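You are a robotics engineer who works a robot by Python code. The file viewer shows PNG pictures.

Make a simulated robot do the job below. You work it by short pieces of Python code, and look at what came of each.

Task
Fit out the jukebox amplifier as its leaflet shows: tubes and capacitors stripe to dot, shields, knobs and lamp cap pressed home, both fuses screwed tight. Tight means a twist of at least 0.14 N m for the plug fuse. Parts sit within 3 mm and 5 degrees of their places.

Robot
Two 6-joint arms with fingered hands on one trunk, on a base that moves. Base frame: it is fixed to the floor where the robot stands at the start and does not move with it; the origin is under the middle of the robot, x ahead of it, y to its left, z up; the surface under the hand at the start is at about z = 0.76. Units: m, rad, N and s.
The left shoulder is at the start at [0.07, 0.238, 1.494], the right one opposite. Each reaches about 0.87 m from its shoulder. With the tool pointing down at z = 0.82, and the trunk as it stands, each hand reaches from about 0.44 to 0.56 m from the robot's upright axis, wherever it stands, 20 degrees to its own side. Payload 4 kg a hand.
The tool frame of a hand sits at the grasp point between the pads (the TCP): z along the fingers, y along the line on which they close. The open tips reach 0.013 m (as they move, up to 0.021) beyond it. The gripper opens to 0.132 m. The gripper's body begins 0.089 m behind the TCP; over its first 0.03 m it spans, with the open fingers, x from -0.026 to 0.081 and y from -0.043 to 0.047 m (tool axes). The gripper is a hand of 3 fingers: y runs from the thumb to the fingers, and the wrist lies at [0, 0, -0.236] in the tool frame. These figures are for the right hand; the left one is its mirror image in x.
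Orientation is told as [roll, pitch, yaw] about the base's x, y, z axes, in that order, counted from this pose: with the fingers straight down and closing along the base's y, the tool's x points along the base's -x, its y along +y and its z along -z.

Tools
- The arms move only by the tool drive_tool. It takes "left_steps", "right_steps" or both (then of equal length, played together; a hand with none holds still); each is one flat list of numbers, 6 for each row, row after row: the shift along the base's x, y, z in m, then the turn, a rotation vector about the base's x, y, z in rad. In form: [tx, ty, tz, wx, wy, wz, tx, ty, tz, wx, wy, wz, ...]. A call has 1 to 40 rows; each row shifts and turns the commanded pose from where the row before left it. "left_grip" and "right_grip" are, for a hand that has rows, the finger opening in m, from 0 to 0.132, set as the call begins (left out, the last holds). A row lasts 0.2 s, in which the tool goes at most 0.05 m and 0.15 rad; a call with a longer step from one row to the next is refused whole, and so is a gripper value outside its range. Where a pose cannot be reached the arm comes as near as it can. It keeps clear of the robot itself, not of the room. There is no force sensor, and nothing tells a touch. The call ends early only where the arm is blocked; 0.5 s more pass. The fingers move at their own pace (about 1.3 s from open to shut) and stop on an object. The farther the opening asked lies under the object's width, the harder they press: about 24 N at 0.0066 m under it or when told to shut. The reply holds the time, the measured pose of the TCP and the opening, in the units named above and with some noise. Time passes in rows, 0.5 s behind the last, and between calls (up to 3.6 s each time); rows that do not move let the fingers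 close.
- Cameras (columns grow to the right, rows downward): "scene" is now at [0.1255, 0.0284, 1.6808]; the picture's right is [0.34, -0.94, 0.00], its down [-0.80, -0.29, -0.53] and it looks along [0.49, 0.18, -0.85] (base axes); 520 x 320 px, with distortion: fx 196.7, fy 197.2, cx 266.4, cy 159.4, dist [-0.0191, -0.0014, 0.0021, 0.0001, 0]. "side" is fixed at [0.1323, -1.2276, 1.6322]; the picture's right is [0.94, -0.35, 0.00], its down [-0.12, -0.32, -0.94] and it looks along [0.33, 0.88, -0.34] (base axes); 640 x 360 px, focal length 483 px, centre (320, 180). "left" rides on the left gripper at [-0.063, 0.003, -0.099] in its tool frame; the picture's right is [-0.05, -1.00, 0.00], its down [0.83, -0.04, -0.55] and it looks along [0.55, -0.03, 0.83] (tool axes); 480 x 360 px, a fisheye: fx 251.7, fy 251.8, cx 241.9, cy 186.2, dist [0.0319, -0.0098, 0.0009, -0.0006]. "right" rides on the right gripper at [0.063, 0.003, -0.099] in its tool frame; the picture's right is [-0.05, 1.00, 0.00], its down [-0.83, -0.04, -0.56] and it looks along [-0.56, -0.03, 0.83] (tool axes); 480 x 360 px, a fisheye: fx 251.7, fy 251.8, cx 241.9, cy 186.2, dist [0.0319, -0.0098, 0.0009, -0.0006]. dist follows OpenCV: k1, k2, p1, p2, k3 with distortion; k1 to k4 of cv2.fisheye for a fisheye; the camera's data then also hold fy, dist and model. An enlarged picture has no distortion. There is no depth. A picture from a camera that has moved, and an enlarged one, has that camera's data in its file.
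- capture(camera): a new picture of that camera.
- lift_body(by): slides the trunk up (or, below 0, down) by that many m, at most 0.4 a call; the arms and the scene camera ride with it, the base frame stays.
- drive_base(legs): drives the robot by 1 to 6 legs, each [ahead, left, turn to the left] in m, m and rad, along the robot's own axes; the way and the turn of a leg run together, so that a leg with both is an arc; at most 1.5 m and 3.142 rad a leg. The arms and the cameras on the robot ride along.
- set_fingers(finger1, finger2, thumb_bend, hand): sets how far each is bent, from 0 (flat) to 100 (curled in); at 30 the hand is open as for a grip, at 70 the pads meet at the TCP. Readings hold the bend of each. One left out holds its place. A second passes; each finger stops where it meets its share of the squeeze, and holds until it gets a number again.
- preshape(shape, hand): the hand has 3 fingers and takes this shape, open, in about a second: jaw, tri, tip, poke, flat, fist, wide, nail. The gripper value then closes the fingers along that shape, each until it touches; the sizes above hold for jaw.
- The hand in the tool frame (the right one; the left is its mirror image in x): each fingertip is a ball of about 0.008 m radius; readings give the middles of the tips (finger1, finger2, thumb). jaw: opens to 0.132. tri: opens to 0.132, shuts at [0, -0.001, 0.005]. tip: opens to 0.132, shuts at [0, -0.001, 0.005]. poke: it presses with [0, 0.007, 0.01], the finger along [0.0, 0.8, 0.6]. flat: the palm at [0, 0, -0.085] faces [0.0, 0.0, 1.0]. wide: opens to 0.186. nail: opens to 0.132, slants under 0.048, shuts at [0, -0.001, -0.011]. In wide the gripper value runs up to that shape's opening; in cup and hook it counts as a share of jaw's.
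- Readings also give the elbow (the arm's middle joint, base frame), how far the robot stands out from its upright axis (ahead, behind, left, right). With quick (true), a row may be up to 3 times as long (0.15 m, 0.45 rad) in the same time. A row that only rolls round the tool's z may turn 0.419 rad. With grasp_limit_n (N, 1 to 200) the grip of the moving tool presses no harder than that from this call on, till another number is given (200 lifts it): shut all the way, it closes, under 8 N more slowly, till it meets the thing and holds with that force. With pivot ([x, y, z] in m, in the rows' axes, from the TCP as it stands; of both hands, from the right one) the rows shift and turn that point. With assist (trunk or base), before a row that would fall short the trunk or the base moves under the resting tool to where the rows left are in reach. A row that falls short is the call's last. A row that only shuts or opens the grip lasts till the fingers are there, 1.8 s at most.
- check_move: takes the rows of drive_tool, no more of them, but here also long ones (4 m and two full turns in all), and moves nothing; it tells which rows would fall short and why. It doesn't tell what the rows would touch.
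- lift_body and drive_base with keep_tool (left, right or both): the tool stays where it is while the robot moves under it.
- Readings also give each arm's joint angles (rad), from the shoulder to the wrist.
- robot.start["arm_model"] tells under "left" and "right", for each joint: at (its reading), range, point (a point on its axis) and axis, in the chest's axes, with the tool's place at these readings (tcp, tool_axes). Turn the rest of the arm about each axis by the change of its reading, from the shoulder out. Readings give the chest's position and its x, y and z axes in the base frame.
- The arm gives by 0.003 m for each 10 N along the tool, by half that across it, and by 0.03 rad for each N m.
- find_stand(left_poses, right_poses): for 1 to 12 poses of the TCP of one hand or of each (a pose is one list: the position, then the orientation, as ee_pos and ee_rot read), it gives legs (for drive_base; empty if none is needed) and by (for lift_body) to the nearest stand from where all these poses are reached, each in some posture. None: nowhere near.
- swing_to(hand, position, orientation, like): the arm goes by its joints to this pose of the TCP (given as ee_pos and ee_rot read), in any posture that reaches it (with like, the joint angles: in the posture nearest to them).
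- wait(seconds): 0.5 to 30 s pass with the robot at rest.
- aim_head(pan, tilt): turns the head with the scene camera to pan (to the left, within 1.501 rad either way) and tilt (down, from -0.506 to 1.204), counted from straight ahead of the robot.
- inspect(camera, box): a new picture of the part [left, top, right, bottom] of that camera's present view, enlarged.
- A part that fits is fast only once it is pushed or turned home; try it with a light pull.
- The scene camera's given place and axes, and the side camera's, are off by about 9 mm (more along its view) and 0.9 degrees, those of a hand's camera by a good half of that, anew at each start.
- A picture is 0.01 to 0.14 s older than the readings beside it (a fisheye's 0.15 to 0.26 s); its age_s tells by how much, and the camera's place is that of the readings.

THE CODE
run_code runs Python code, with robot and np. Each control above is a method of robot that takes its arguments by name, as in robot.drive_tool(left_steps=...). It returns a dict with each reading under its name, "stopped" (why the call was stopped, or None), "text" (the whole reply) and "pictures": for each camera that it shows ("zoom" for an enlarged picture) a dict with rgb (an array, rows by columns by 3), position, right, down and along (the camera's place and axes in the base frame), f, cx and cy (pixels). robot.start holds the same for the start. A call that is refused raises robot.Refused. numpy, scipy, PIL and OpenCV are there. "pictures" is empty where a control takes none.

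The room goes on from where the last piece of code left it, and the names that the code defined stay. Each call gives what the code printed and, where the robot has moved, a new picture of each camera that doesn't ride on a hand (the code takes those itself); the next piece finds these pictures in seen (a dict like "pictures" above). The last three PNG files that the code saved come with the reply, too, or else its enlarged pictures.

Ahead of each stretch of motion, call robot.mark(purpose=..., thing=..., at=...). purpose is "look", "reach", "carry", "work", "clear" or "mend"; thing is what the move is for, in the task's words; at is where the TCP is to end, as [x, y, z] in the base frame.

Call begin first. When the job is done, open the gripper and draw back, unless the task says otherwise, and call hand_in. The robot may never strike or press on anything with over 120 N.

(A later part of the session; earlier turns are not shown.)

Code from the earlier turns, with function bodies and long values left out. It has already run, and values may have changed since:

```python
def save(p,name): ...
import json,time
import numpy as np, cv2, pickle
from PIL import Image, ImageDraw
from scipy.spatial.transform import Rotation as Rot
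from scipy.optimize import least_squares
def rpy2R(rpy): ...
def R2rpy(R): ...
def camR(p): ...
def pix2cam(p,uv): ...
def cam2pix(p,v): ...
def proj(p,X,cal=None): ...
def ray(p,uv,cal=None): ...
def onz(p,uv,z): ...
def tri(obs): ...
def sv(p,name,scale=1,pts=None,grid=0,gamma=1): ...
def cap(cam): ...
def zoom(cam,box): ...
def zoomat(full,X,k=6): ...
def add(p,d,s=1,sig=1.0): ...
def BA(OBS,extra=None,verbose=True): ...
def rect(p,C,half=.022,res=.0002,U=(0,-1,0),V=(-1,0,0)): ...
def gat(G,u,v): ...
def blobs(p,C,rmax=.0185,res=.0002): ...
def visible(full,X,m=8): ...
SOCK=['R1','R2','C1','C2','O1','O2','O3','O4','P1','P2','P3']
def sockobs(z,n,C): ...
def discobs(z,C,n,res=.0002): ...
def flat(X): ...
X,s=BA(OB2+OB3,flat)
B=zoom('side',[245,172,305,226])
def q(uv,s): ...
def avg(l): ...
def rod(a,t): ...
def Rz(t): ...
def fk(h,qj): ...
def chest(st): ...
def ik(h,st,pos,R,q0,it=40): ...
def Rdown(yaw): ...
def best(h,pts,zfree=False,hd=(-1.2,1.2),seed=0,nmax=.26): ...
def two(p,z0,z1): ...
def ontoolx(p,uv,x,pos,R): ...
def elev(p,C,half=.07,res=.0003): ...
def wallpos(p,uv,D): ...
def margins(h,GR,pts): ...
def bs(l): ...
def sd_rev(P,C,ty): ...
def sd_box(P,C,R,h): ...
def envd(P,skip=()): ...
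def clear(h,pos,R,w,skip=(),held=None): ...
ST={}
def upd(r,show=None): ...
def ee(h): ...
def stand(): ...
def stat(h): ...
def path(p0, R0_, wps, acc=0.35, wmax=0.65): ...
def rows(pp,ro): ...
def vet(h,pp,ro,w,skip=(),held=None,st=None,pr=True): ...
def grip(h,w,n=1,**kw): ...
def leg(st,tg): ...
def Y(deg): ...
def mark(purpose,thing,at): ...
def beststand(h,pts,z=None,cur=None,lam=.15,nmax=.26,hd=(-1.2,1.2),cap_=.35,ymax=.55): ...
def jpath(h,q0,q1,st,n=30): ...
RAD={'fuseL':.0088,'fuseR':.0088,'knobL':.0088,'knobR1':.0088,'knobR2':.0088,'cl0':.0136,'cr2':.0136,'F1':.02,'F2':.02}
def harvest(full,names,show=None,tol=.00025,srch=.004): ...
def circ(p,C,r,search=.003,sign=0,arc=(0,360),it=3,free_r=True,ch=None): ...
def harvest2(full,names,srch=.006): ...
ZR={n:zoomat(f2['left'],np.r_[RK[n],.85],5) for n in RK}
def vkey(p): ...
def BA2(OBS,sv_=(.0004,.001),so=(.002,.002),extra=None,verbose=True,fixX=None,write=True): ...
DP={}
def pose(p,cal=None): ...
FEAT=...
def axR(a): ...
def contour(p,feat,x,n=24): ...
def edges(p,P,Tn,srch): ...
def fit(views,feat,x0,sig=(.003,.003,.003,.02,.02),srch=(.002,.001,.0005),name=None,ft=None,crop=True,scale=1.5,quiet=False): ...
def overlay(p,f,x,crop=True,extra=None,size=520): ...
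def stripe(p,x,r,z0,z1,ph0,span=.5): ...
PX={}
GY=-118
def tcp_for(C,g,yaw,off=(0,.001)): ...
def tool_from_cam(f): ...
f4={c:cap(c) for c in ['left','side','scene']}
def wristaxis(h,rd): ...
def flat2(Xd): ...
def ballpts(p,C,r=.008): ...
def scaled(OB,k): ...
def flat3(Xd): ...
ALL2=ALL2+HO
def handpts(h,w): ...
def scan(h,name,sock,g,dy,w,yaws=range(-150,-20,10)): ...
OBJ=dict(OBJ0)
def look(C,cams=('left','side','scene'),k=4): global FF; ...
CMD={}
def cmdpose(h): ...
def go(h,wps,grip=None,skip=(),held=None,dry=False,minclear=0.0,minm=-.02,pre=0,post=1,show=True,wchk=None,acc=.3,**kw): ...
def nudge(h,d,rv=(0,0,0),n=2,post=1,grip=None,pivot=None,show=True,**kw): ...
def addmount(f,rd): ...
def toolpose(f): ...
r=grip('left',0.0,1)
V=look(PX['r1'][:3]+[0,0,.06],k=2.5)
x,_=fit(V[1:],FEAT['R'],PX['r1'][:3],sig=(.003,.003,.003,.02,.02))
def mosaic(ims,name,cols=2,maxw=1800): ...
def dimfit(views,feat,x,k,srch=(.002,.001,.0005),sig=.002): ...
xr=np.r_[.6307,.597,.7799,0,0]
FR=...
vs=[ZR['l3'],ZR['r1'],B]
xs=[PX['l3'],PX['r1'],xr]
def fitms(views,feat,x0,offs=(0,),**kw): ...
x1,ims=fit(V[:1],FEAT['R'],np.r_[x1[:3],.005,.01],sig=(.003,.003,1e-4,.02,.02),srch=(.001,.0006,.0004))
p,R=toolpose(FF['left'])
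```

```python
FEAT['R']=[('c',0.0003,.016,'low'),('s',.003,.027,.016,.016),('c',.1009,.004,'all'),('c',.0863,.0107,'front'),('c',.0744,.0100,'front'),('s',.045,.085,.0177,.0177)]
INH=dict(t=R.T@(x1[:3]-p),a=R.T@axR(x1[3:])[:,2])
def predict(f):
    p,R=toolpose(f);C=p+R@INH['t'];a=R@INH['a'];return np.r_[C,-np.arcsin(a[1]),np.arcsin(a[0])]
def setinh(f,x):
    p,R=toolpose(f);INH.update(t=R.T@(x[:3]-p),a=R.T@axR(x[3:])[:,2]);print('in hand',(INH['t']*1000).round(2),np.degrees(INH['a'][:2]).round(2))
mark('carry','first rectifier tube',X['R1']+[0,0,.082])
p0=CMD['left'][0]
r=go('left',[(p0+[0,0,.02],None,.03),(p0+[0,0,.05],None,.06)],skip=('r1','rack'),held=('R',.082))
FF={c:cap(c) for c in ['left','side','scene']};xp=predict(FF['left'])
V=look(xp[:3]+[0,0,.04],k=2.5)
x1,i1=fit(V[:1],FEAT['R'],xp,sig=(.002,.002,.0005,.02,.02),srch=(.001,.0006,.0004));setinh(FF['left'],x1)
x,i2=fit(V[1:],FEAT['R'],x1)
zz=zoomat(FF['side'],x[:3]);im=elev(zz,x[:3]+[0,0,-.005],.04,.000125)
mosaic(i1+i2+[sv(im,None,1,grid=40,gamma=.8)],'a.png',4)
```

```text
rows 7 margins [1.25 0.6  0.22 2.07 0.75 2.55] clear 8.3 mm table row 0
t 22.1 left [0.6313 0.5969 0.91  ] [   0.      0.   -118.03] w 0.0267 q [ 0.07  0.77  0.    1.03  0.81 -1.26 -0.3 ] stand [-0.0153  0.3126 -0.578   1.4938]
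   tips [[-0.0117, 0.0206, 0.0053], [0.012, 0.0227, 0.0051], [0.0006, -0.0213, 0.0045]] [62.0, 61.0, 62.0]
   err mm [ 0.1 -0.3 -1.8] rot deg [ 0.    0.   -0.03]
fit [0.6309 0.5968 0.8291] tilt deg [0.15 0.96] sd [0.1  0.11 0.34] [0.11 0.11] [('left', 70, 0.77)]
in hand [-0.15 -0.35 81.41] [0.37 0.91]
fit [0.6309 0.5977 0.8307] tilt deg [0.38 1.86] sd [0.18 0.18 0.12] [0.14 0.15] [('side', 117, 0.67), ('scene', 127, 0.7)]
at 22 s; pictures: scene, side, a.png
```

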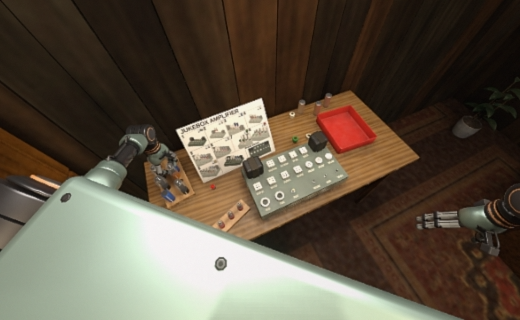

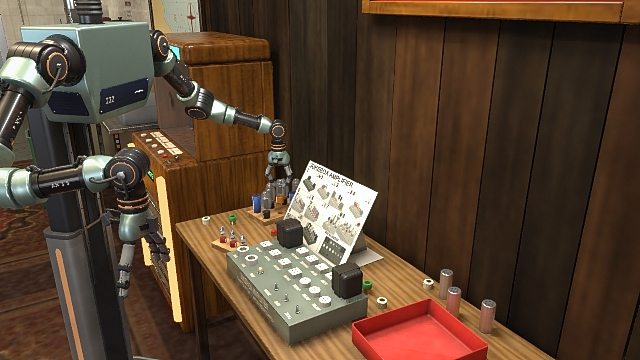

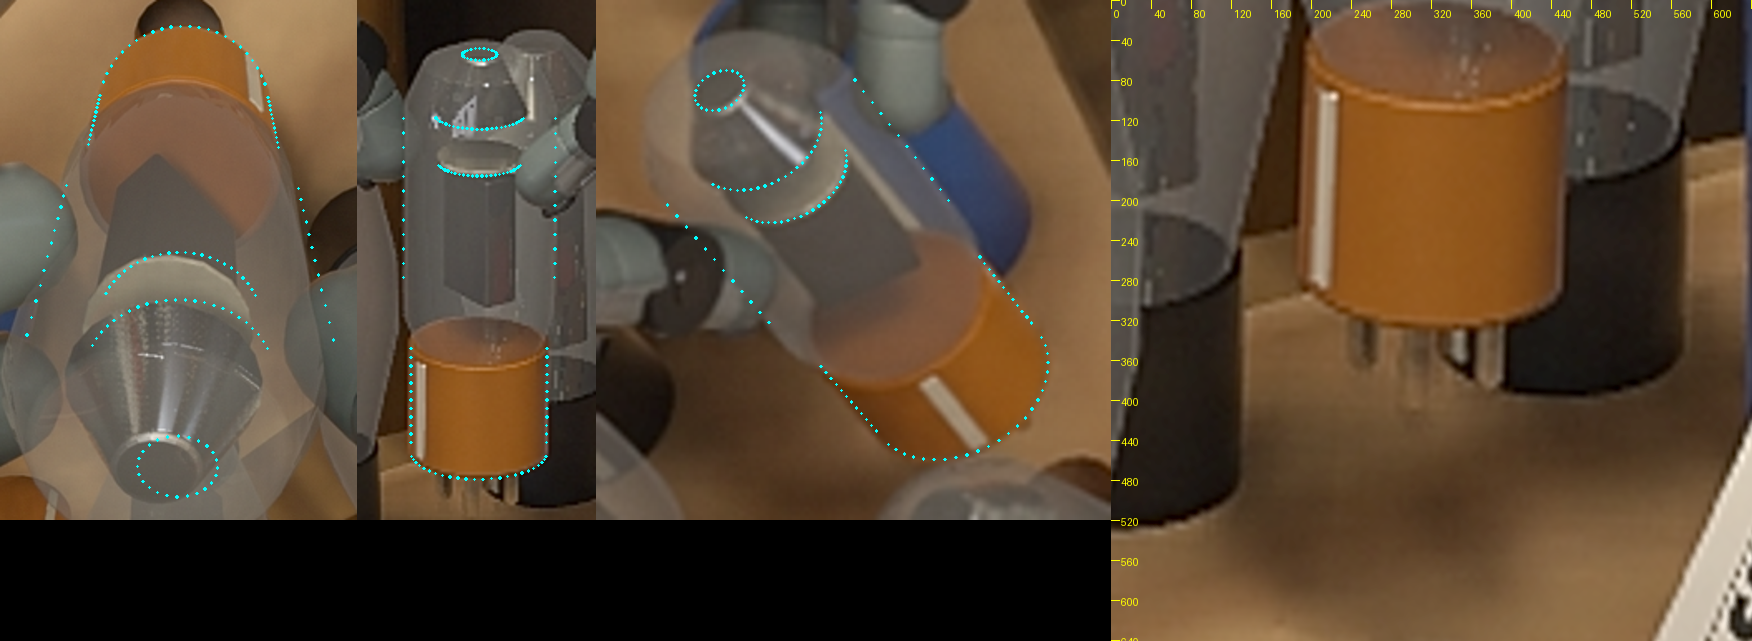

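```python
def score(views,feat,x,ft=None):
    s=0
    for p,f in zip(views,ft or [feat]*len(views)):
        P,Tn,k=contour(p,f,x);e=edges(p,P,Tn,.0003);r=((proj(p,P)-e[0])*e[1]).sum(1)/np.hypot(.35,e[4]*.00008)
        s+=(e[2]*np.exp(-.5*(r/1.5)**2)*np.minimum(e[3]/6,1)).sum()
    return s
def fitms(views,feat,x0,sig=(.003,.003,.002,.04,.04),d=.0015,top=.09,ft=None,srch=(.0012,.0006,.0004),tilt=True):
    x0=np.r_[x0,np.zeros(5-len(x0))];best=[]
    st=[np.zeros(5)]+[np.r_[a,b,0,0,0] for a,b in [(d,0),(-d,0),(0,d),(0,-d)]]
    if tilt: st+=[np.r_[0,0,0,a,b] for a,b in [(d/top,0),(-d/top,0),(0,d/top),(0,-d/top)]]
    for o in st:
        x,_=fit(views,feat,x0+o,sig=sig,srch=srch,quiet=True,ft=ft);best.append((score(views,feat,x,ft),x))
    best.sort(key=lambda t:-t[0]);return fit(views,feat,best[0][1],sig=sig,srch=(.0004,),ft=ft)
t0=time.time()
x1,i1=fitms(V[:1],FEAT['R'],xp,sig=(.003,.003,.0007,.04,.04));setinh(FF['left'],x1);print(time.time()-t0)
for v,xx in zip(V,[x1,x,x]): print(v['cam'],stripe(v,xx,.0162,.005,.024,np.radians(199)))
zh=zoomat(FF['left'],PX['r1'][:3],6)
mosaic(i1+[sv(rect(zh,PX['r1'][:3],.025,.0001)[0],None,1,grid=50)],'a.png',2)
g=.0815;hov=X['R1']+[0,0,g+.028]
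for zc in [1.02,1.03]:
    pp,ro=go('left',[((.628,.594,zc),None,.15,.05),((.575,.42,zc+.005),Y(GY-4),.2,.08),(np.r_[hov[:2],zc],Y(GY-8),.2,.05),(hov,None,.08)],skip=('r1',),held=('R',g+.014),dry=True)
```

```text
fit [0.6307 0.5964 0.8307] tilt deg [0.75 2.03] sd [0.08 0.09 0.23] [0.08 0.07] [('left', 134, 0.84)]
in hand [-0.59 -0.43 79.74] [0.35 2.14]
5.931384563446045
left (196.3, 3.8, 71)
side (196.0, 4.0, 85)
scene (196.8, 3.4, 83)
rows 21 margins [1.08 0.29 0.33 1.87 0.17 2.69] clear -0.0 mm tr1 row 15
rows 22 margins [1.07 0.29 0.33 1.84 0.14 2.69] clear 3.9 mm sR1 row 22
at 22 s; pictures: a.png
```

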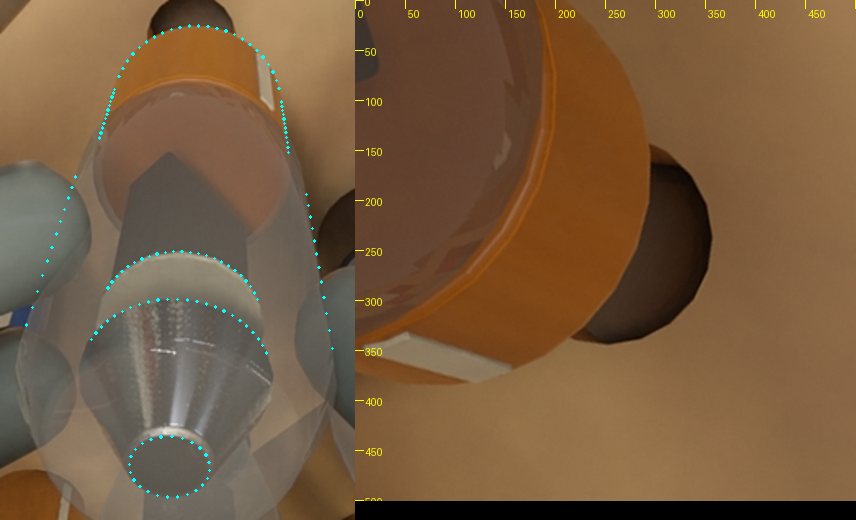

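```python
DOT=190.68
def aim(h,x,phi,C,phit=DOT):
    D=Rz(np.radians(phit-phi) if phi is not None else 0)@axR(x[3:]).T;p,R=CMD[h]
    return np.array(C)+D@(p-x[:3]),D@R
xm=np.r_[(x1+x)/2]
ph,Rh=aim('left',xm,196.4,X['R1']+[0,0,.024]);print(ph,np.degrees(R2rpy(Rh)))
mark('carry','first rectifier tube',ph-[0,0,.024])
zc=1.027
r=go('left',[((.628,.594,zc),None,.15,.05),((.575,.42,zc+.005),Y(GY-3),.2,.08),(np.r_[ph[:2],zc],Rh,.2,.04),(ph,None,.08)],skip=('r1',),held=('R',.082),post=2)
FF={c:cap(c) for c in ['left','side','scene']};xp=predict(FF['left']);print(xp)
sv(FF['left'],'a.png',2,pts=proj(FF['left'],[X[n] for n in SOCK]))
V=look(xp[:3]+[0,0,.03],k=2.5)
mosaic([sv(v,None,1.3,gamma=.8) for v in V],'b.png',3)
```

```text
[0.5765 0.1422 0.9515] [   1.9841    0.4135 -123.7128]
rows 22 margins [1.07 0.28 0.4  1.85 0.16 2.69] clear 13.0 mm sR1 row 22
t 27.8 left [0.5763 0.1394 0.9502] [   1.78    0.52 -123.36] w 0.0268 q [ 0.56 -0.11  0.    0.94 -0.11 -1.47  0.06] stand [-0.0153  0.3126 -0.578   1.4937]
   tips [[-0.0109, 0.0196, 0.0049], [0.012, 0.0227, 0.0051], [0.0006, -0.0213, 0.0045]] [63.0, 61.0, 62.0]
   err mm [-0.2 -2.8 -1.3] rot deg [0.2  0.12 0.36]
[0.5784 0.1391 0.8714 0.0066 0.0043]
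at 28 s; pictures: scene, side, a.png, b.png
```

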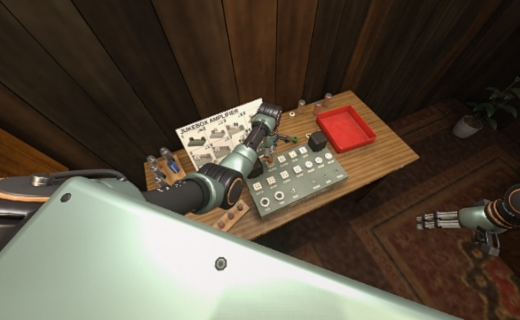

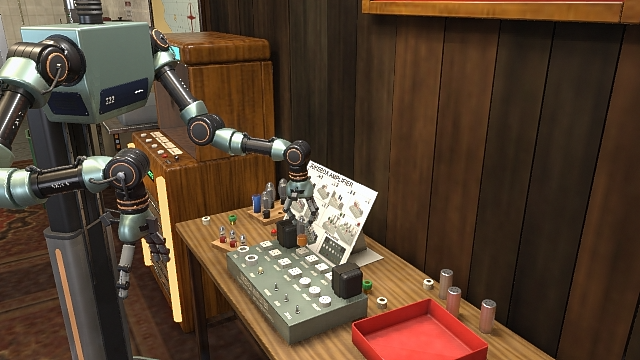

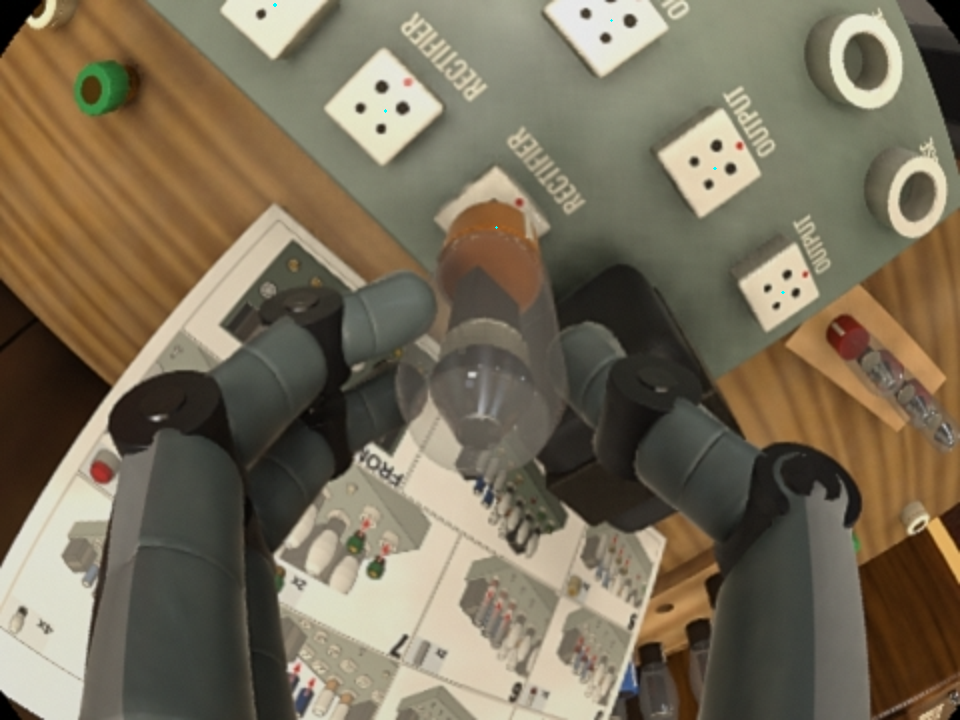

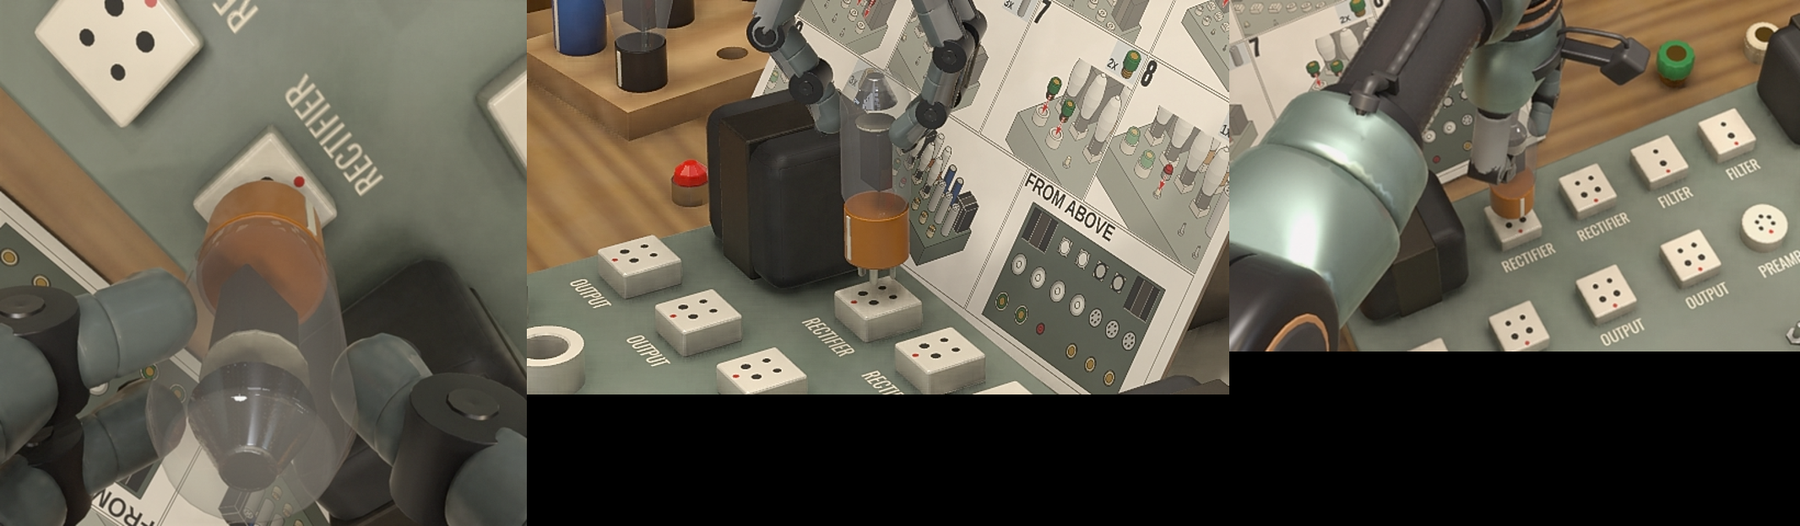

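```python
def harvest3(full,names,pr=False):
    out=[];txt=[]
    for n in names:
        if not visible(full,X[n],5): continue
        t,_=pose(full);dist=np.linalg.norm(X[n]-t);k=6 if full['cam'] in('scene','side') else float(np.clip(360*dist/251.7/.06,2,6))
        z=zoomat(full,X[n],k)
        if n in SOCK:
            C=X[n].copy();b,_=blobs(z,C,.021);h=[k_ for k_ in b if not k_['red']];need={'R':4,'O':4,'C':2,'P':5}[n[0]]
            if len(h)==need: C=np.mean([k_['P'] for k_ in h],0)
            o=sockobs(z,n,C);o=[(a,b_,c,d*(1.5 if full['cam'] in('left','right') else 1)) for a,b_,c,d in o if np.linalg.norm(onz(z,c,X[b_][2])-X[b_])<.006]
        else:
            kw=dict(sign=-1) if n[0]=='F' else {}
            P,r,e=circ(z,X[n],RAD[n],.004,**kw);P,r,e=circ(z,P,RAD[n],.0015,**kw);o=[(z,n,proj(z,P)[0],.6)] if e<.00015 and abs(r-RAD[n])<.0005 else []
        out+=o;txt+=['%s(%.1f,%.1f)'%(b_,*((onz(z,c,X[b_][2])-X[b_])[:2]*1000)) for a,b_,c,d in o if b_[-1]!='d']
    if pr: print(full['cam'],' '.join(txt))
    return out
def register(full,obs,st=.0008,sr=.002):
    k=vkey(full);DP[k]=np.zeros(6);t,R=pose(full)
    if not obs: print('no landmarks',full['cam']);return
    rc=np.array([pix2cam(o[0],o[2])[0] for o in obs]);P=np.array([X[o[1]] for o in obs]);w=np.array([1/np.hypot(o[3]/o[0]['f'],.00006/np.linalg.norm(X[o[1]]-t)) for o in obs])
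    def f(d):
        v=(P-t-d[:3])@(Rot.from_rotvec(d[3:]).as_matrix()@R);return np.r_[((v[:,:2]/v[:,2:]-rc[:,:2]/rc[:,2:])*(w*rc[:,2])[:,None]).ravel(),d[:3]/st,d[3:]/sr]
    S=least_squares(f,np.zeros(6),x_scale=.001,loss='soft_l1');DP[k]=S.x
    print(' reg',full['cam'],len(obs),(S.x*1000).round(2),'rms %.2f'%np.sqrt(np.mean(S.fun[:-6]**2)))
N5=harvest3(FF['left'],['R2','O1','O2','O3','F1','F2','fuseR'],True)+harvest3(FF['side'],['R2','O1','O2','O3','O4','C1','P1','F1','F2'],True)+harvest3(FF['scene'],['R2','O2','O3','O4','C1','C2','P1','P3'],True)
ALL2+=N5
s=BA2(ALL2,(.0005,.001),(1e-6,1e-6),flat3,2)
for n in SOCK+['F1','F2']: print(n,X[n],np.degrees(np.arctan2(*(X[n+'d']-X[n])[1::-1])).round(1) if n in SOCK else '')
xp=predict(FF['left'])
x1,i1=fitms(V[:1],FEAT['R'],xp,sig=(.003,.003,.001,.04,.04))
x2,i2=fit(V[1:],FEAT['R'],x1)
x,i3=fit(V,FEAT['R'],x1,srch=(.001,.0005))
print('off',(x[:3]-X['R1'])*1000,[(v['cam'],stripe(v,x,.0162,.005,.024,np.radians(191))) for v in V])
mosaic(i3,'a.png',3)
```

```text
left R2(0.6,-1.4) O1(-0.0,-0.6) O3(0.2,-1.3) F1(-0.5,-0.7) F2(-0.2,-1.2) fuseR(0.9,-1.7)
side R2(-0.0,-0.1) O1(-0.0,-0.1) O2(0.0,0.0) O3(0.0,0.0) O4(0.0,0.0) C1(-0.1,-0.0) P1(0.0,0.0) F1(0.1,0.1) F2(0.1,-0.0)
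scene R2(-0.2,0.2) O2(-0.4,0.2) O3(-0.4,0.5) O4(-0.5,0.3) C1(-0.5,0.3) C2(-0.4,0.5) P1(-0.5,0.3) P3(-0.3,0.3)
chi2 60.6 obs rms 0.27
  left [-1.5 -3.5  8.8 -8.1 -5.4  1.9]
  right [-1.2 -2.4  5.2 -2.9 -4.2 -3.7]
  scene [  4.9   8.4  -0.7   3.2 -13.5  13.9]
  side [ 0.8 -1.9  1.  -9.4 -0.7  1.8]
  odo [[-0.0, 0.0, -0.0], [-0.0, -0.0, -0.0]]
   left 0 [ 0.15  0.19  0.31  0.12 -0.44  0.91]
   left 0 [-0.24 -0.09 -0.67 -0.14  0.24 -0.35]
   left 0 [-0.11  0.75 -0.51  0.11 -0.05 -0.02]
   left 1 [ 0.16 -0.32  0.66  0.36 -0.1  -0.62]
   left 1 [-0.23 -1.27 -0.01 -0.55  0.43  0.07]
   right 0 [ 0.1  -0.24 -0.05 -0.44 -0.45 -0.3 ]
   right 0 [-0.11  0.2  -0.04  0.23  0.34  0.33]
   scene 1 [-0.03  0.04 -0.01  0.12  0.12  0.13]
   scene 0 [ 0.05 -0.04  0.03 -0.16 -0.24 -0.03]
   scene 1 [ 0.01 -0.04  0.02 -0.19 -0.07 -0.02]
   scene 0 [-0.01  0.01 -0.03  0.05  0.11  0.02]
   scene 0 [-0.03 -0.   -0.01  0.05  0.13 -0.1 ]
   side 0 [ 0.  0.  0. -0.  0.  0.]
R1 [0.5788 0.1409 0.8463] -169.2
R2 [0.5905 0.0789 0.8464] -169.3
C1 [0.602  0.018  0.8464] -169.3
C2 [ 0.6132 -0.041   0.8464] -169.3
O1 [0.4758 0.2283 0.8464] -169.2
O2 [0.4888 0.1594 0.8464] -169.2
O3 [0.5018 0.0906 0.8463] -169.3
O4 [0.5148 0.0218 0.8464] -169.2
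P1 [ 0.5277 -0.0399  0.8464] -169.2
P2 [ 0.5383 -0.0959  0.8464] -169.2
P3 [ 0.5489 -0.1519  0.8464] -169.1
F1 [0.3923 0.2124 0.8502] 
F2 [0.4053 0.1436 0.8502] 
fit [0.5783 0.1406 0.8705] tilt deg [0.35 0.13] sd [0.09 0.1  0.23] [0.09 0.08] [('left', 126, 0.86)]
fit [0.5785 0.1414 0.8692] tilt deg [0.26 0.49] sd [0.13 0.14 0.1 ] [0.14 0.11] [('side', 131, 0.79), ('scene', 114, 0.71)]
fit [0.5783 0.1411 0.8694] tilt deg [0.26 0.42] sd [0.07 0.1  0.09] [0.07 0.06] [('left', 115, 0.74), ('side', 128, 0.81), ('scene', 107, 0.75)]
off [-0.4319  0.1861 23.0842] [('left', (191.5, 3.4, 69)), ('side', (192.4, 3.3, 75)), ('scene', (192.9, 3.1, 88))]
at 28 s; pictures: a.png
```

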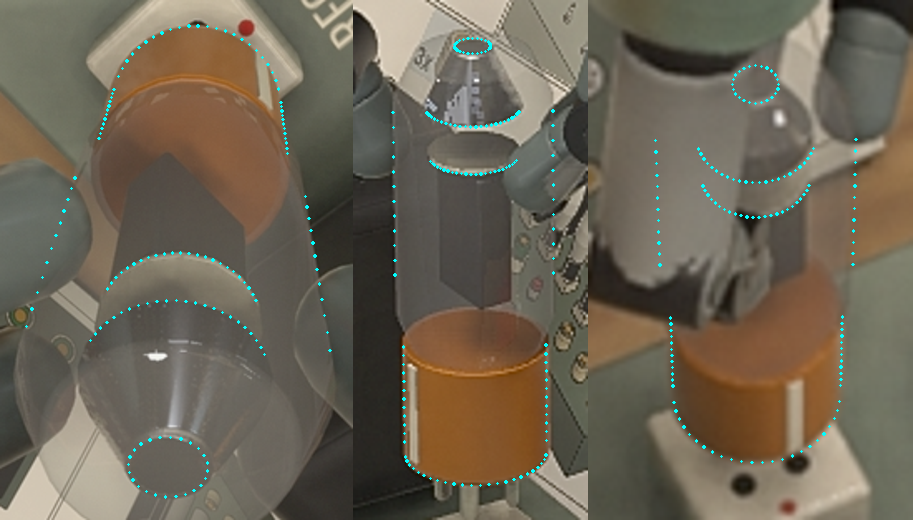

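```python
FREE=set(SOCK+['F1','F2'])
SR={'R':(.0162,.005,.024),'O':(.0162,.005,.024),'C':(.0172,.006,.05),'P':(.0127,.004,.017)}
TGT={n:X[n].copy() for n in SOCK}
def near(C,n=6,ex=()): return sorted([k for k in FREE if k not in ex],key=lambda k:np.linalg.norm(X[k]-C))[:n]
def measure(h,ty,sock,x0=None,cams=None,ms=False,name='a.png',feat=None,zc=.03,k=2.5,sig=(.002,.002,.002,.02,.02),held=True,ft=None):
    global FF,V
    cams=cams or (h,'side','scene');FF={c:cap(c) for c in set(cams)|{h}};feat=feat or FEAT[ty]
    for c in FF:
        if c=='side': continue
        register(FF[c],harvest3(FF[c],near(TGT[sock],9 if c==h else 6,(sock,))),*((.0008,.002) if c==h else (.0004,.0005)))
    xp=predict(FF[h]) if x0 is None else np.r_[x0,np.zeros(5-len(x0))]
    V=[zoomat(FF[c],xp[:3]+[0,0,zc],k if c==h else 6) for c in cams]
    x,ims=(fitms if ms else fit)(V,feat,xp,sig=sig,srch=(.0012,.0006,.0004),ft=ft)
    if held: setinh(FF[h],x)
    st=[stripe(v,x,*SR[ty],np.radians(DOT)) for v in V] if ty in SR else []
    good=[s[0] for s in st if s[2]>25 and 2<s[1]<4.6];phi=float(np.mean(good)) if good else None
    print('OFF mm',((x[:3]-TGT[sock])*1000).round(2),'tilt',np.degrees(x[3:]).round(2),'stripe',phi,st)
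    if 'side' in FF: ims.append(sv(elev(zoomat(FF['side'],x[:3]),x[:3]-[0,0,.002],.0325,.000125),None,1,gamma=.8))
    mosaic(ims,name,4);return x,phi
def goto_part(h,x,phi,C,n=3,post=1,rot=True,**kw):
    p,R=aim(h,x if rot else np.r_[x[:3],0,0],phi if rot else None,C);p0,R0_=CMD[h]
    return nudge(h,p-p0,Rot.from_matrix(R@R0_.T).as_rotvec(),n=n,post=post,**kw)
goto_part('left',x,192.3,TGT['R1']+[0,0,.016])
x,phi=measure('left','R','R1')
```

```text
t 28.8 left [0.576  0.1416 0.9446] [   2.58    0.52 -125.13] w 0.0268 q [ 0.55 -0.11  0.    0.94 -0.11 -1.44  0.04] stand [-0.0153  0.3126 -0.578   1.4937]
   tips [[-0.0109, 0.0196, 0.0049], [0.012, 0.0227, 0.0051], [0.0006, -0.0213, 0.0045]] [63.0, 61.0, 62.0]
   moved mm [-0.3  2.2 -5.6] asked [-0.1  0.3 -7.1] err [-0.3 -0.8  0.2] rot [ 0.01 -0.14  0.19]
 reg scene 12 [ 0.07 -0.03  0.11 -0.1  -0.15  0.05] rms 0.28
 reg left 9 [ 0.9  -0.21  0.86 -0.81 -0.46  0.64] rms 0.22
fit [0.5795 0.1411 0.8636] tilt deg [-0.35 -0.34] sd [0.08 0.09 0.11] [0.07 0.07] [('left', 122, 0.66), ('side', 118, 0.55), ('scene', 115, 0.73)]
in hand [ 0.49 -1.01 82.17] [0.76 2.03]
OFF mm [ 0.71  0.18 17.24] tilt [-0.35 -0.34] stripe 189.53333333333333 [(189.3, 3.5, 52), (187.3, 4.0, 69), (192.0, 3.1, 77)]
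at 29 s; pictures: scene, side, a.png
```

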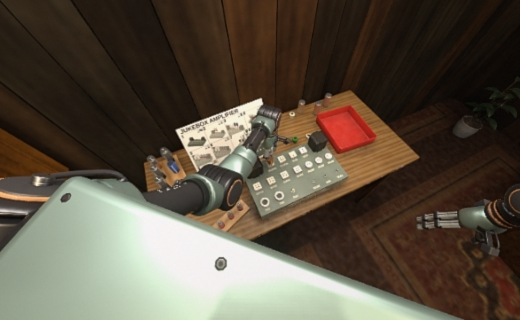

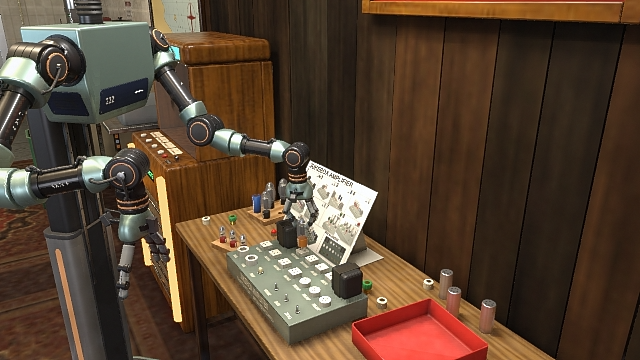

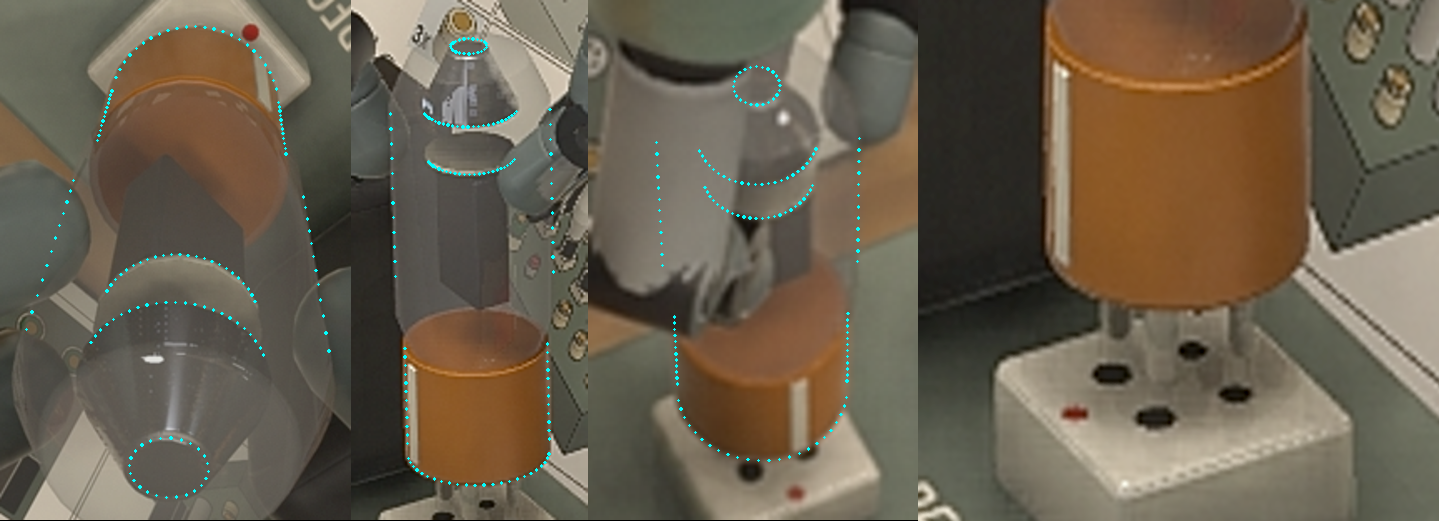

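```python
for v_ in [V[:1],V[1:],V]:
    x,ims=fitms(v_,FEAT['R'],x,sig=(.003,.003,.002,.03,.03),d=.0008,srch=(.001,.0006,.0006,.0004,.0004));print(((x[:3]-TGT['R1'])*1000).round(2),[stripe(v,x,*SR['R'],np.radians(DOT)) for v in V])
mosaic(ims,'a.png',3)
```

```text
fit [0.5793 0.1406 0.8657] tilt deg [ 0.04 -0.61] sd [0.09 0.1  0.26] [0.09 0.08] [('left', 126, 0.88)]
[ 0.55 -0.26 19.33] [(189.2, 3.5, 52), (187.8, 4.0, 76), (189.7, 3.0, 78)]
fit [0.5791 0.1413 0.8634] tilt deg [-0.14 -0.19] sd [0.11 0.15 0.09] [0.14 0.1 ] [('side', 129, 0.85), ('scene', 114, 0.75)]
[ 0.38  0.37 17.04] [(191.5, 3.4, 52), (190.0, 3.8, 71), (192.2, 3.1, 77)]
fit [0.5794 0.1412 0.8633] tilt deg [-0.36 -0.25] sd [0.08 0.09 0.09] [0.07 0.07] [('left', 112, 0.76), ('side', 128, 0.74), ('scene', 114, 0.76)]
[ 0.64  0.31 16.95] [(190.0, 3.5, 52), (188.0, 3.9, 68), (192.5, 3.1, 77)]
at 29 s; pictures: a.png
```

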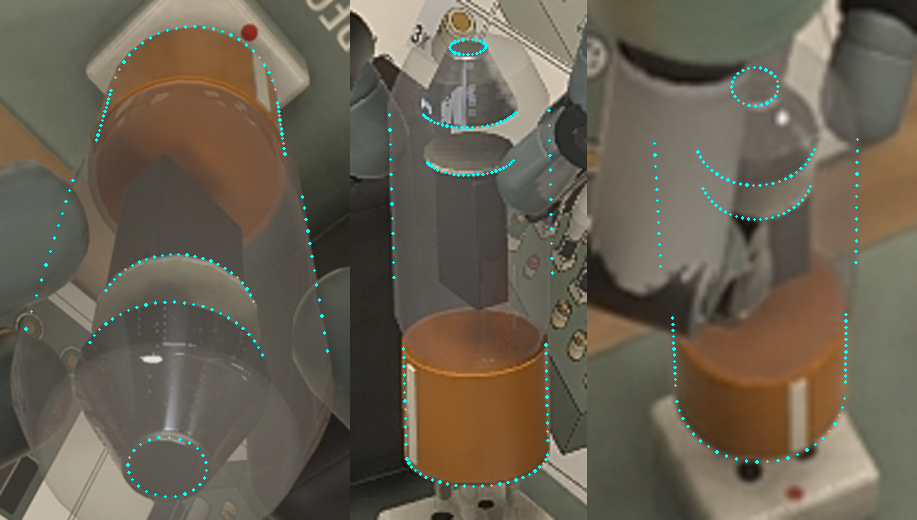

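```python
INH['t'][2]=.0815
nudge('left',[-.0005,-.0002,-.009],n=4)
x,phi=measure('left','R','R1',x0=np.r_[TGT['R1']+[0,0,.008]],ms=True)
```

```text
t 29.8 left [0.5766 0.143  0.9346] [   2.46    0.69 -125.13] w 0.0268 q [ 0.56 -0.11  0.    0.89 -0.11 -1.41  0.04] stand [-0.0153  0.3126 -0.578   1.4936]
   tips [[-0.0109, 0.0196, 0.0049], [0.012, 0.0227, 0.0051], [0.0006, -0.0213, 0.0045]] [63.0, 61.0, 62.0]
   moved mm [  0.6   1.4 -10. ] asked [-0.5 -0.2 -9. ] err [ 0.8  0.8 -0.8] rot [ 0.22 -0.14  0.2 ]
 reg scene 12 [ 0.08 -0.05  0.1  -0.14 -0.16  0.03] rms 0.28
 reg left 7 [0.16 0.23 1.56 0.71 0.09 0.5 ] rms 0.10
fit [0.5786 0.1409 0.8535] tilt deg [-0.35 -0.09] sd [0.08 0.1  0.09] [0.1  0.07] [('left', 62, 0.66), ('side', 129, 0.81), ('scene', 108, 0.85)]
in hand [ 0.1  -1.23 83.71] [0.87 2.15]
OFF mm [-0.14  0.02  7.14] tilt [-0.35 -0.09] stripe 189.96666666666667 [(189.7, 3.4, 45), (188.6, 3.3, 66), (191.6, 3.0, 72)]
at 30 s; pictures: scene, side, a.png
```

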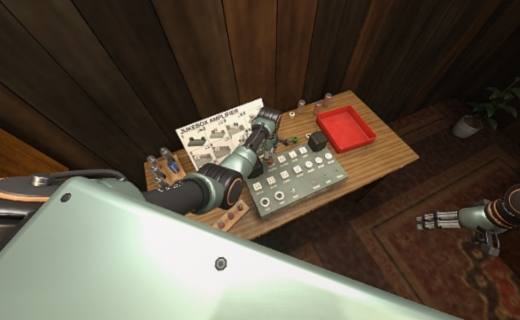

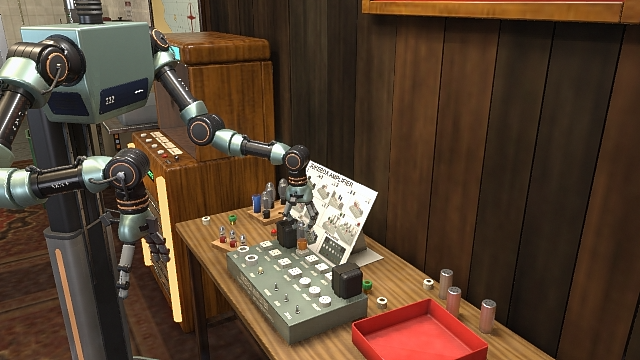

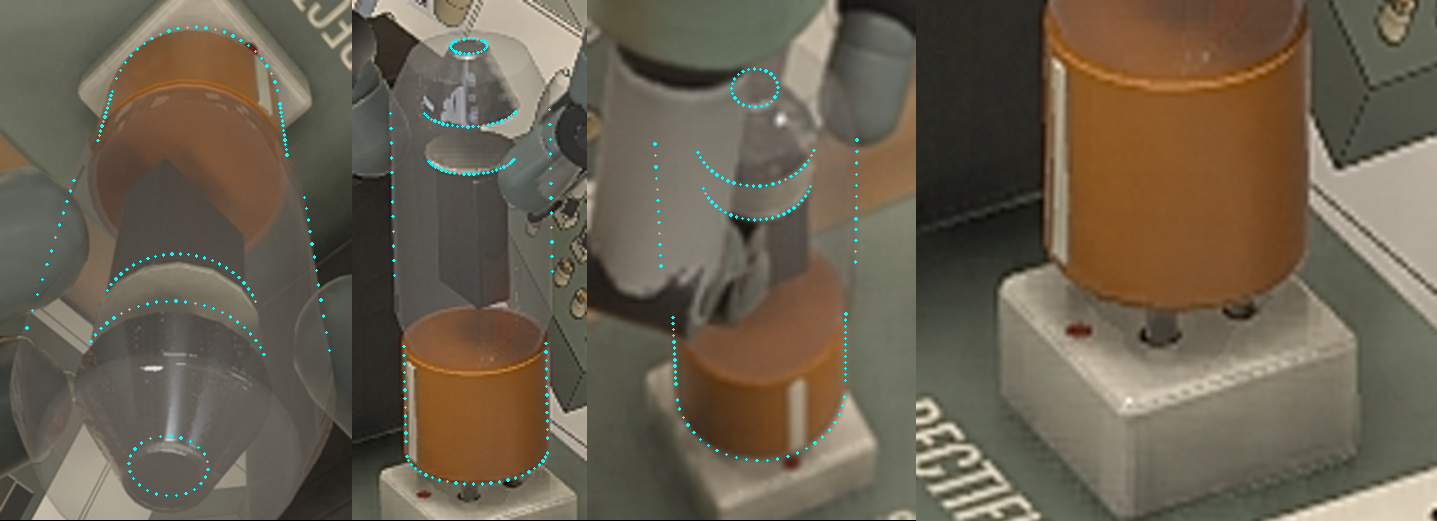

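```python
mark('work','first rectifier tube',CMD['left'][0]-[0,0,.010])
nudge('left',[0,0,-.010],n=4,post=2)
x,phi=measure('left','R','R1',x0=np.r_[TGT['R1']+[0,0,.001]],ms=True,cams=('side','scene'))
```

```text
t 31.1 left [0.5766 0.1419 0.9269] [   2.46    0.63 -125.08] w 0.0268 q [ 0.57 -0.11  0.    0.84 -0.1  -1.37  0.04] stand [-0.0153  0.3126 -0.578   1.4933]
   tips [[-0.0109, 0.0196, 0.0049], [0.012, 0.0227, 0.0051], [0.0006, -0.0213, 0.0045]] [63.0, 61.0, 62.0]
   moved mm [ 0.  -1.1 -7.7] asked [  0.   0. -10.] err [ 0.8 -0.3  1.5] rot [ 0.17 -0.11  0.25]
 reg scene 12 [ 0.11 -0.13  0.03 -0.15 -0.14 -0.05] rms 0.22
 reg left 7 [ 0.83  0.9  -1.07  0.17 -0.45 -1.11] rms 0.16
fit [0.5789 0.141  0.8458] tilt deg [-0.53  0.31] sd [0.13 0.12 0.09] [0.13 0.11] [('side', 132, 0.82), ('scene', 110, 0.81)]
in hand [-0.02 -1.52 81.52] [1.23 2.44]
OFF mm [ 0.19  0.11 -0.54] tilt [-0.53  0.31] stripe 189.60000000000002 [(186.8, 4.4, 67), (192.4, 3.0, 65)]
at 31 s; pictures: scene, side, a.png
```

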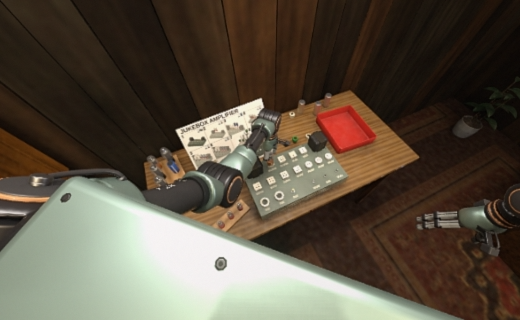

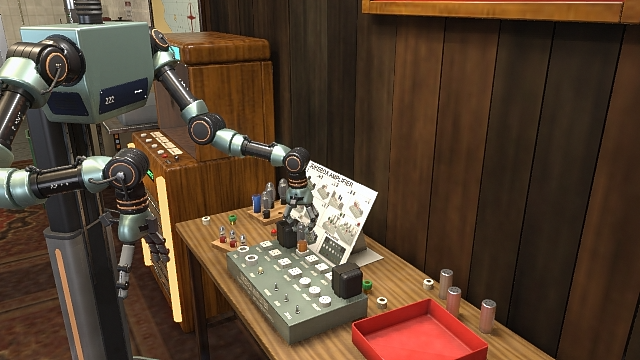

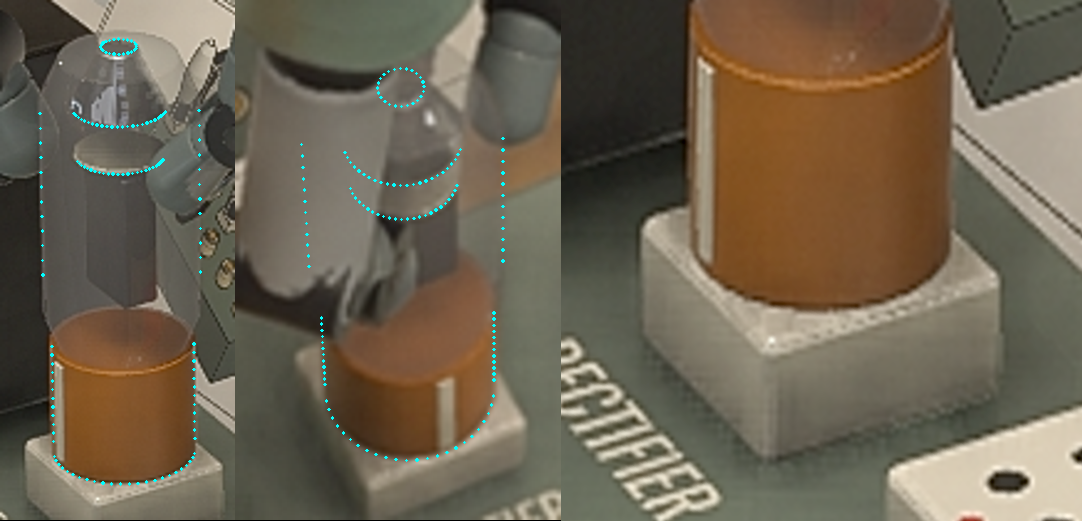

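```python
def seq(h,ds,post=1,grip=None,**kw):
    rw=[]
    for d,n in ds: rw+=[np.r_[d,np.zeros(6-len(d))]/n]*n
    rw=np.array(rw+[np.zeros(6)]*post);a={h+'_steps':[float(x) for x in rw.ravel()]}
    if grip is not None: a[h+'_grip']=float(grip)
    p0=ee(h)[0];r=upd(robot.drive_tool(**a,**kw));p,R=CMD[h]
    for w in rw: R=Rot.from_rotvec(w[3:]).as_matrix()@R
    CMD[h]=(p+rw[:,:3].sum(0),R)
    if r.get('stopped'): print(r['text']); CMD[h]=cmdpose(h)
    stat(h);print('   moved mm',((ee(h)[0]-p0)*1000).round(1),'err',((ee(h)[0]-CMD[h][0])*1000).round(1),'rot',np.degrees(Rot.from_matrix(ee(h)[1]@CMD[h][1].T).as_rotvec()).round(2));return r
seq('left',[((0,0,-.003),2),((0,0,0),1),((0,0,.0075),3)],post=2)
x,phi=measure('left','R','R1',x0=np.r_[TGT['R1']+[0,0,.000]],ms=True,cams=('side','scene'))
```

```text
t 32.9 left [0.5755 0.1399 0.9261] [   2.46    0.57 -125.08] w 0.0267 q [ 0.56 -0.11  0.    0.86 -0.1  -1.38  0.04] stand [-0.0152  0.3126 -0.578   1.4945]
   tips [[-0.0109, 0.0196, 0.0049], [0.012, 0.0227, 0.0051], [0.0006, -0.0213, 0.0045]] [63.0, 61.0, 62.0]
   moved mm [-1.1 -2.  -0.8] err [-0.3 -2.3 -3.8] rot [ 0.13 -0.08  0.25]
 reg scene 12 [ 0.07 -0.03  0.09 -0.09 -0.13  0.04] rms 0.27
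 reg left 7 [ 0.24 -0.2   0.15 -0.36 -0.35 -0.96] rms 0.10
fit [0.5787 0.1408 0.8459] tilt deg [ 0.22 -0.01] sd [0.12 0.13 0.09] [0.13 0.11] [('side', 130, 0.77), ('scene', 112, 0.78)]
in hand [ 0.68 -1.28 81.46] [0.33 2.38]
OFF mm [-0.06 -0.09 -0.46] tilt [ 0.22 -0.01] stripe 189.45 [(187.0, 3.9, 67), (191.9, 2.9, 58)]
at 33 s; pictures: scene, side, a.png
```

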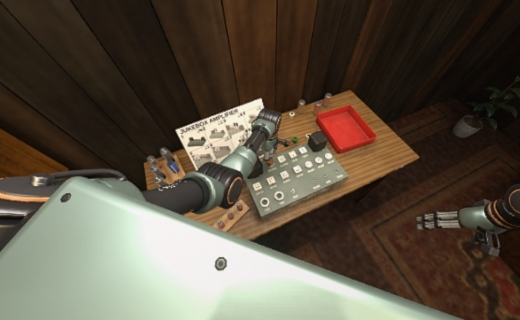

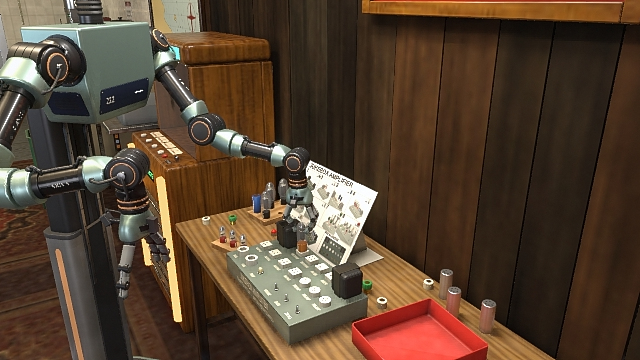

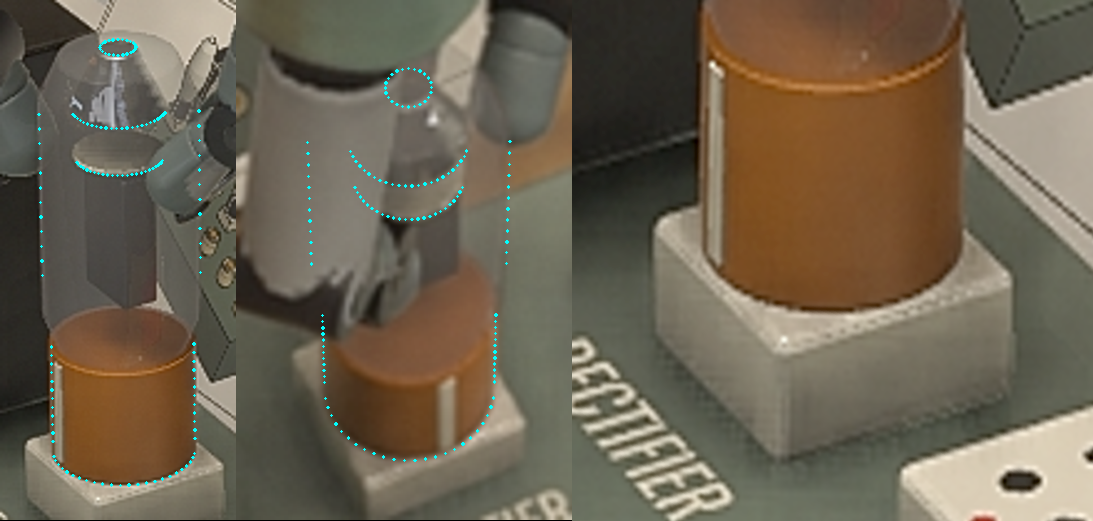

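```python
def xf(s0,s1,p,R):
    D=Rz(s1[2]-s0[2]);return D@(np.array(p)-[s0[0],s0[1],s0[3]])+[s1[0],s1[1],s1[3]],D@R
def sweep(s0,s1,held={},skip=(),order='drive'):
    out=[];l=leg(s0,s1)
    for h in ['left','right']:
        p,R=CMD.get(h) or ee(h);c=[]
        for t in np.linspace(0,1,15):
            th=l[2]*t;Vm=np.array([[np.sin(th),-(1-np.cos(th))],[1-np.cos(th),np.sin(th)]])/th if abs(th)>1e-5 else np.eye(2)
            s=np.r_[s0[:2]+Rz(s0[2])[:2,:2]@Vm@(np.array(l[:2])*t),s0[2]+th,s0[3] if order=='drive' else s1[3]]
            c.append(clear(h,*xf(s0,s,p,R),ST[h+'_gripper_width'],skip,held.get(h)))
        c.append(clear(h,*xf(s0,s1,p,R),ST[h+'_gripper_width'],skip,held.get(h)));out.append(min(c));print('  sweep',h,'%.0f mm %s'%(min(c)[0]*1000,min(c)[1]))
    return min(out)[0]
def restand(s1,held={},skip=(),minclear=.02):
    s0=stand();dzz=s1[3]-s0[3];assert sweep(s0,s1,held,skip,'drive' if dzz<0 else 'lift')>minclear
    if dzz>.01: upd(robot.lift_body(by=float(dzz)))
    if np.linalg.norm(s1[:2]-s0[:2])>.004 or abs(s1[2]-s0[2])>.01: r=upd(robot.drive_base(legs=[leg(s0,s1)]))
    if dzz<-.01: upd(robot.lift_body(by=float(dzz)))
    for h in list(CMD): CMD[h]=(cmdpose(h)[0],Rz(stand()[2]-s0[2])@CMD[h][1])
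    print('stand',stand(),'wanted',s1);stat('left');stat('right')
def seat(n,sock,ty):
    OBJ.pop(n,None);OBJ['i'+sock]=(ty,TGT[sock].copy());FREE.discard(sock)
seat('r1','R1','R')
GOFF=(.0003,.002)
pts=two(PX['l3'],.862,1.01)+two(TGT['R2'],.925,1.05)+[(.6,.45,1.02),(.55,.2,1.04)]
for zz in [1.45,1.4,1.36,1.32]: print(zz,beststand('left',pts,z=zz))
pts2=two(PX['r2'],.85,1.0)+two(TGT['C1'],.915,1.02)+[(.6,.45,1.02),(.52,.2,1.01)]
for zz in [1.45,1.4,1.36,1.32]: print(zz,beststand('left',pts2,z=zz))
pts3=two(PX['l0'],.85,.95)+two(TGT['C2'],.915,1.0)+[(.5,.45,.97),(.5,.2,.97)]
for zz in [1.45,1.4,1.36,1.32]: print(zz,beststand('left',pts3,z=zz))
```

```text
1.45 (array([ 0.074,  0.395, -0.635,  1.45 ]), np.float64(0.031))
1.4 (array([ 0.024,  0.355, -0.5  ,  1.4  ]), np.float64(-0.051))
1.36 (array([-0.008,  0.36 , -0.516,  1.36 ]), np.float64(-0.119))
1.32 (array([-0.037,  0.367, -0.546,  1.32 ]), np.float64(-0.174))
1.45 (array([ 0.07 ,  0.296, -0.571,  1.45 ]), np.float64(0.04))
1.4 (array([ 0.053,  0.287, -0.457,  1.4  ]), np.float64(-0.039))
1.36 (array([ 0.015,  0.21 , -0.247,  1.36 ]), np.float64(-0.112))
1.32 (array([-0.005,  0.206, -0.216,  1.32 ]), np.float64(-0.186))
1.45 (array([ 0.022,  0.088, -0.348,  1.45 ]), np.float64(0.095))
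1.4 (array([-0.031,  0.08 , -0.365,  1.4  ]), np.float64(0.001))
1.36 (array([ 0.003,  0.036, -0.053,  1.36 ]), np.float64(-0.094))
1.32 (array([0.002, 0.023, 0.043, 1.32 ]), np.float64(-0.152))
at 33 s; pictures: none, as the robot has not moved
```

```python
STG=np.array([.58,.52])
allp=sum([two(PX[n],.85,1.0) for n in ['l3','r2','l0','r3','l2','l1','r0']],[])+two(STG,.915,1.08)
for hd in [(-.3,-.29),(-.45,-.44),(-.6,-.59),(-.8,-.79)]: print(beststand('left',allp,z=1.494,hd=hd))
for n in ['l3','r2','l0','r3','l2','l1','r0']:
    print(n,beststand('left',two(PX[n],.85,1.02)+two(STG,.915,1.08),z=1.494,hd=(-.55,-.5)))
```

```text
(array([ 0.158,  0.313, -0.3  ,  1.494]), np.float64(0.064))
(array([ 0.12 ,  0.377, -0.45 ,  1.494]), np.float64(0.067))
(array([ 0.091,  0.445, -0.6  ,  1.494]), np.float64(0.081))
(array([ 0.063,  0.548, -0.797,  1.494]), np.float64(0.081))
l3 (array([ 0.134,  0.372, -0.501,  1.494]), np.float64(0.248))
r2 (array([ 0.082,  0.369, -0.55 ,  1.494]), np.float64(0.364))
l0 (array([-0.08 ,  0.335, -0.55 ,  1.494]), np.float64(0.252))
r3 (array([ 0.127,  0.393, -0.55 ,  1.494]), np.float64(0.25))
l2 (array([ 0.069,  0.355, -0.5  ,  1.494]), np.float64(0.264))
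l1 (array([ 0.003,  0.331, -0.5  ,  1.494]), np.float64(0.26))
r0 (array([-0.042,  0.286, -0.514,  1.494]), np.float64(0.352))
at 33 s; pictures: none, as the robot has not moved
```

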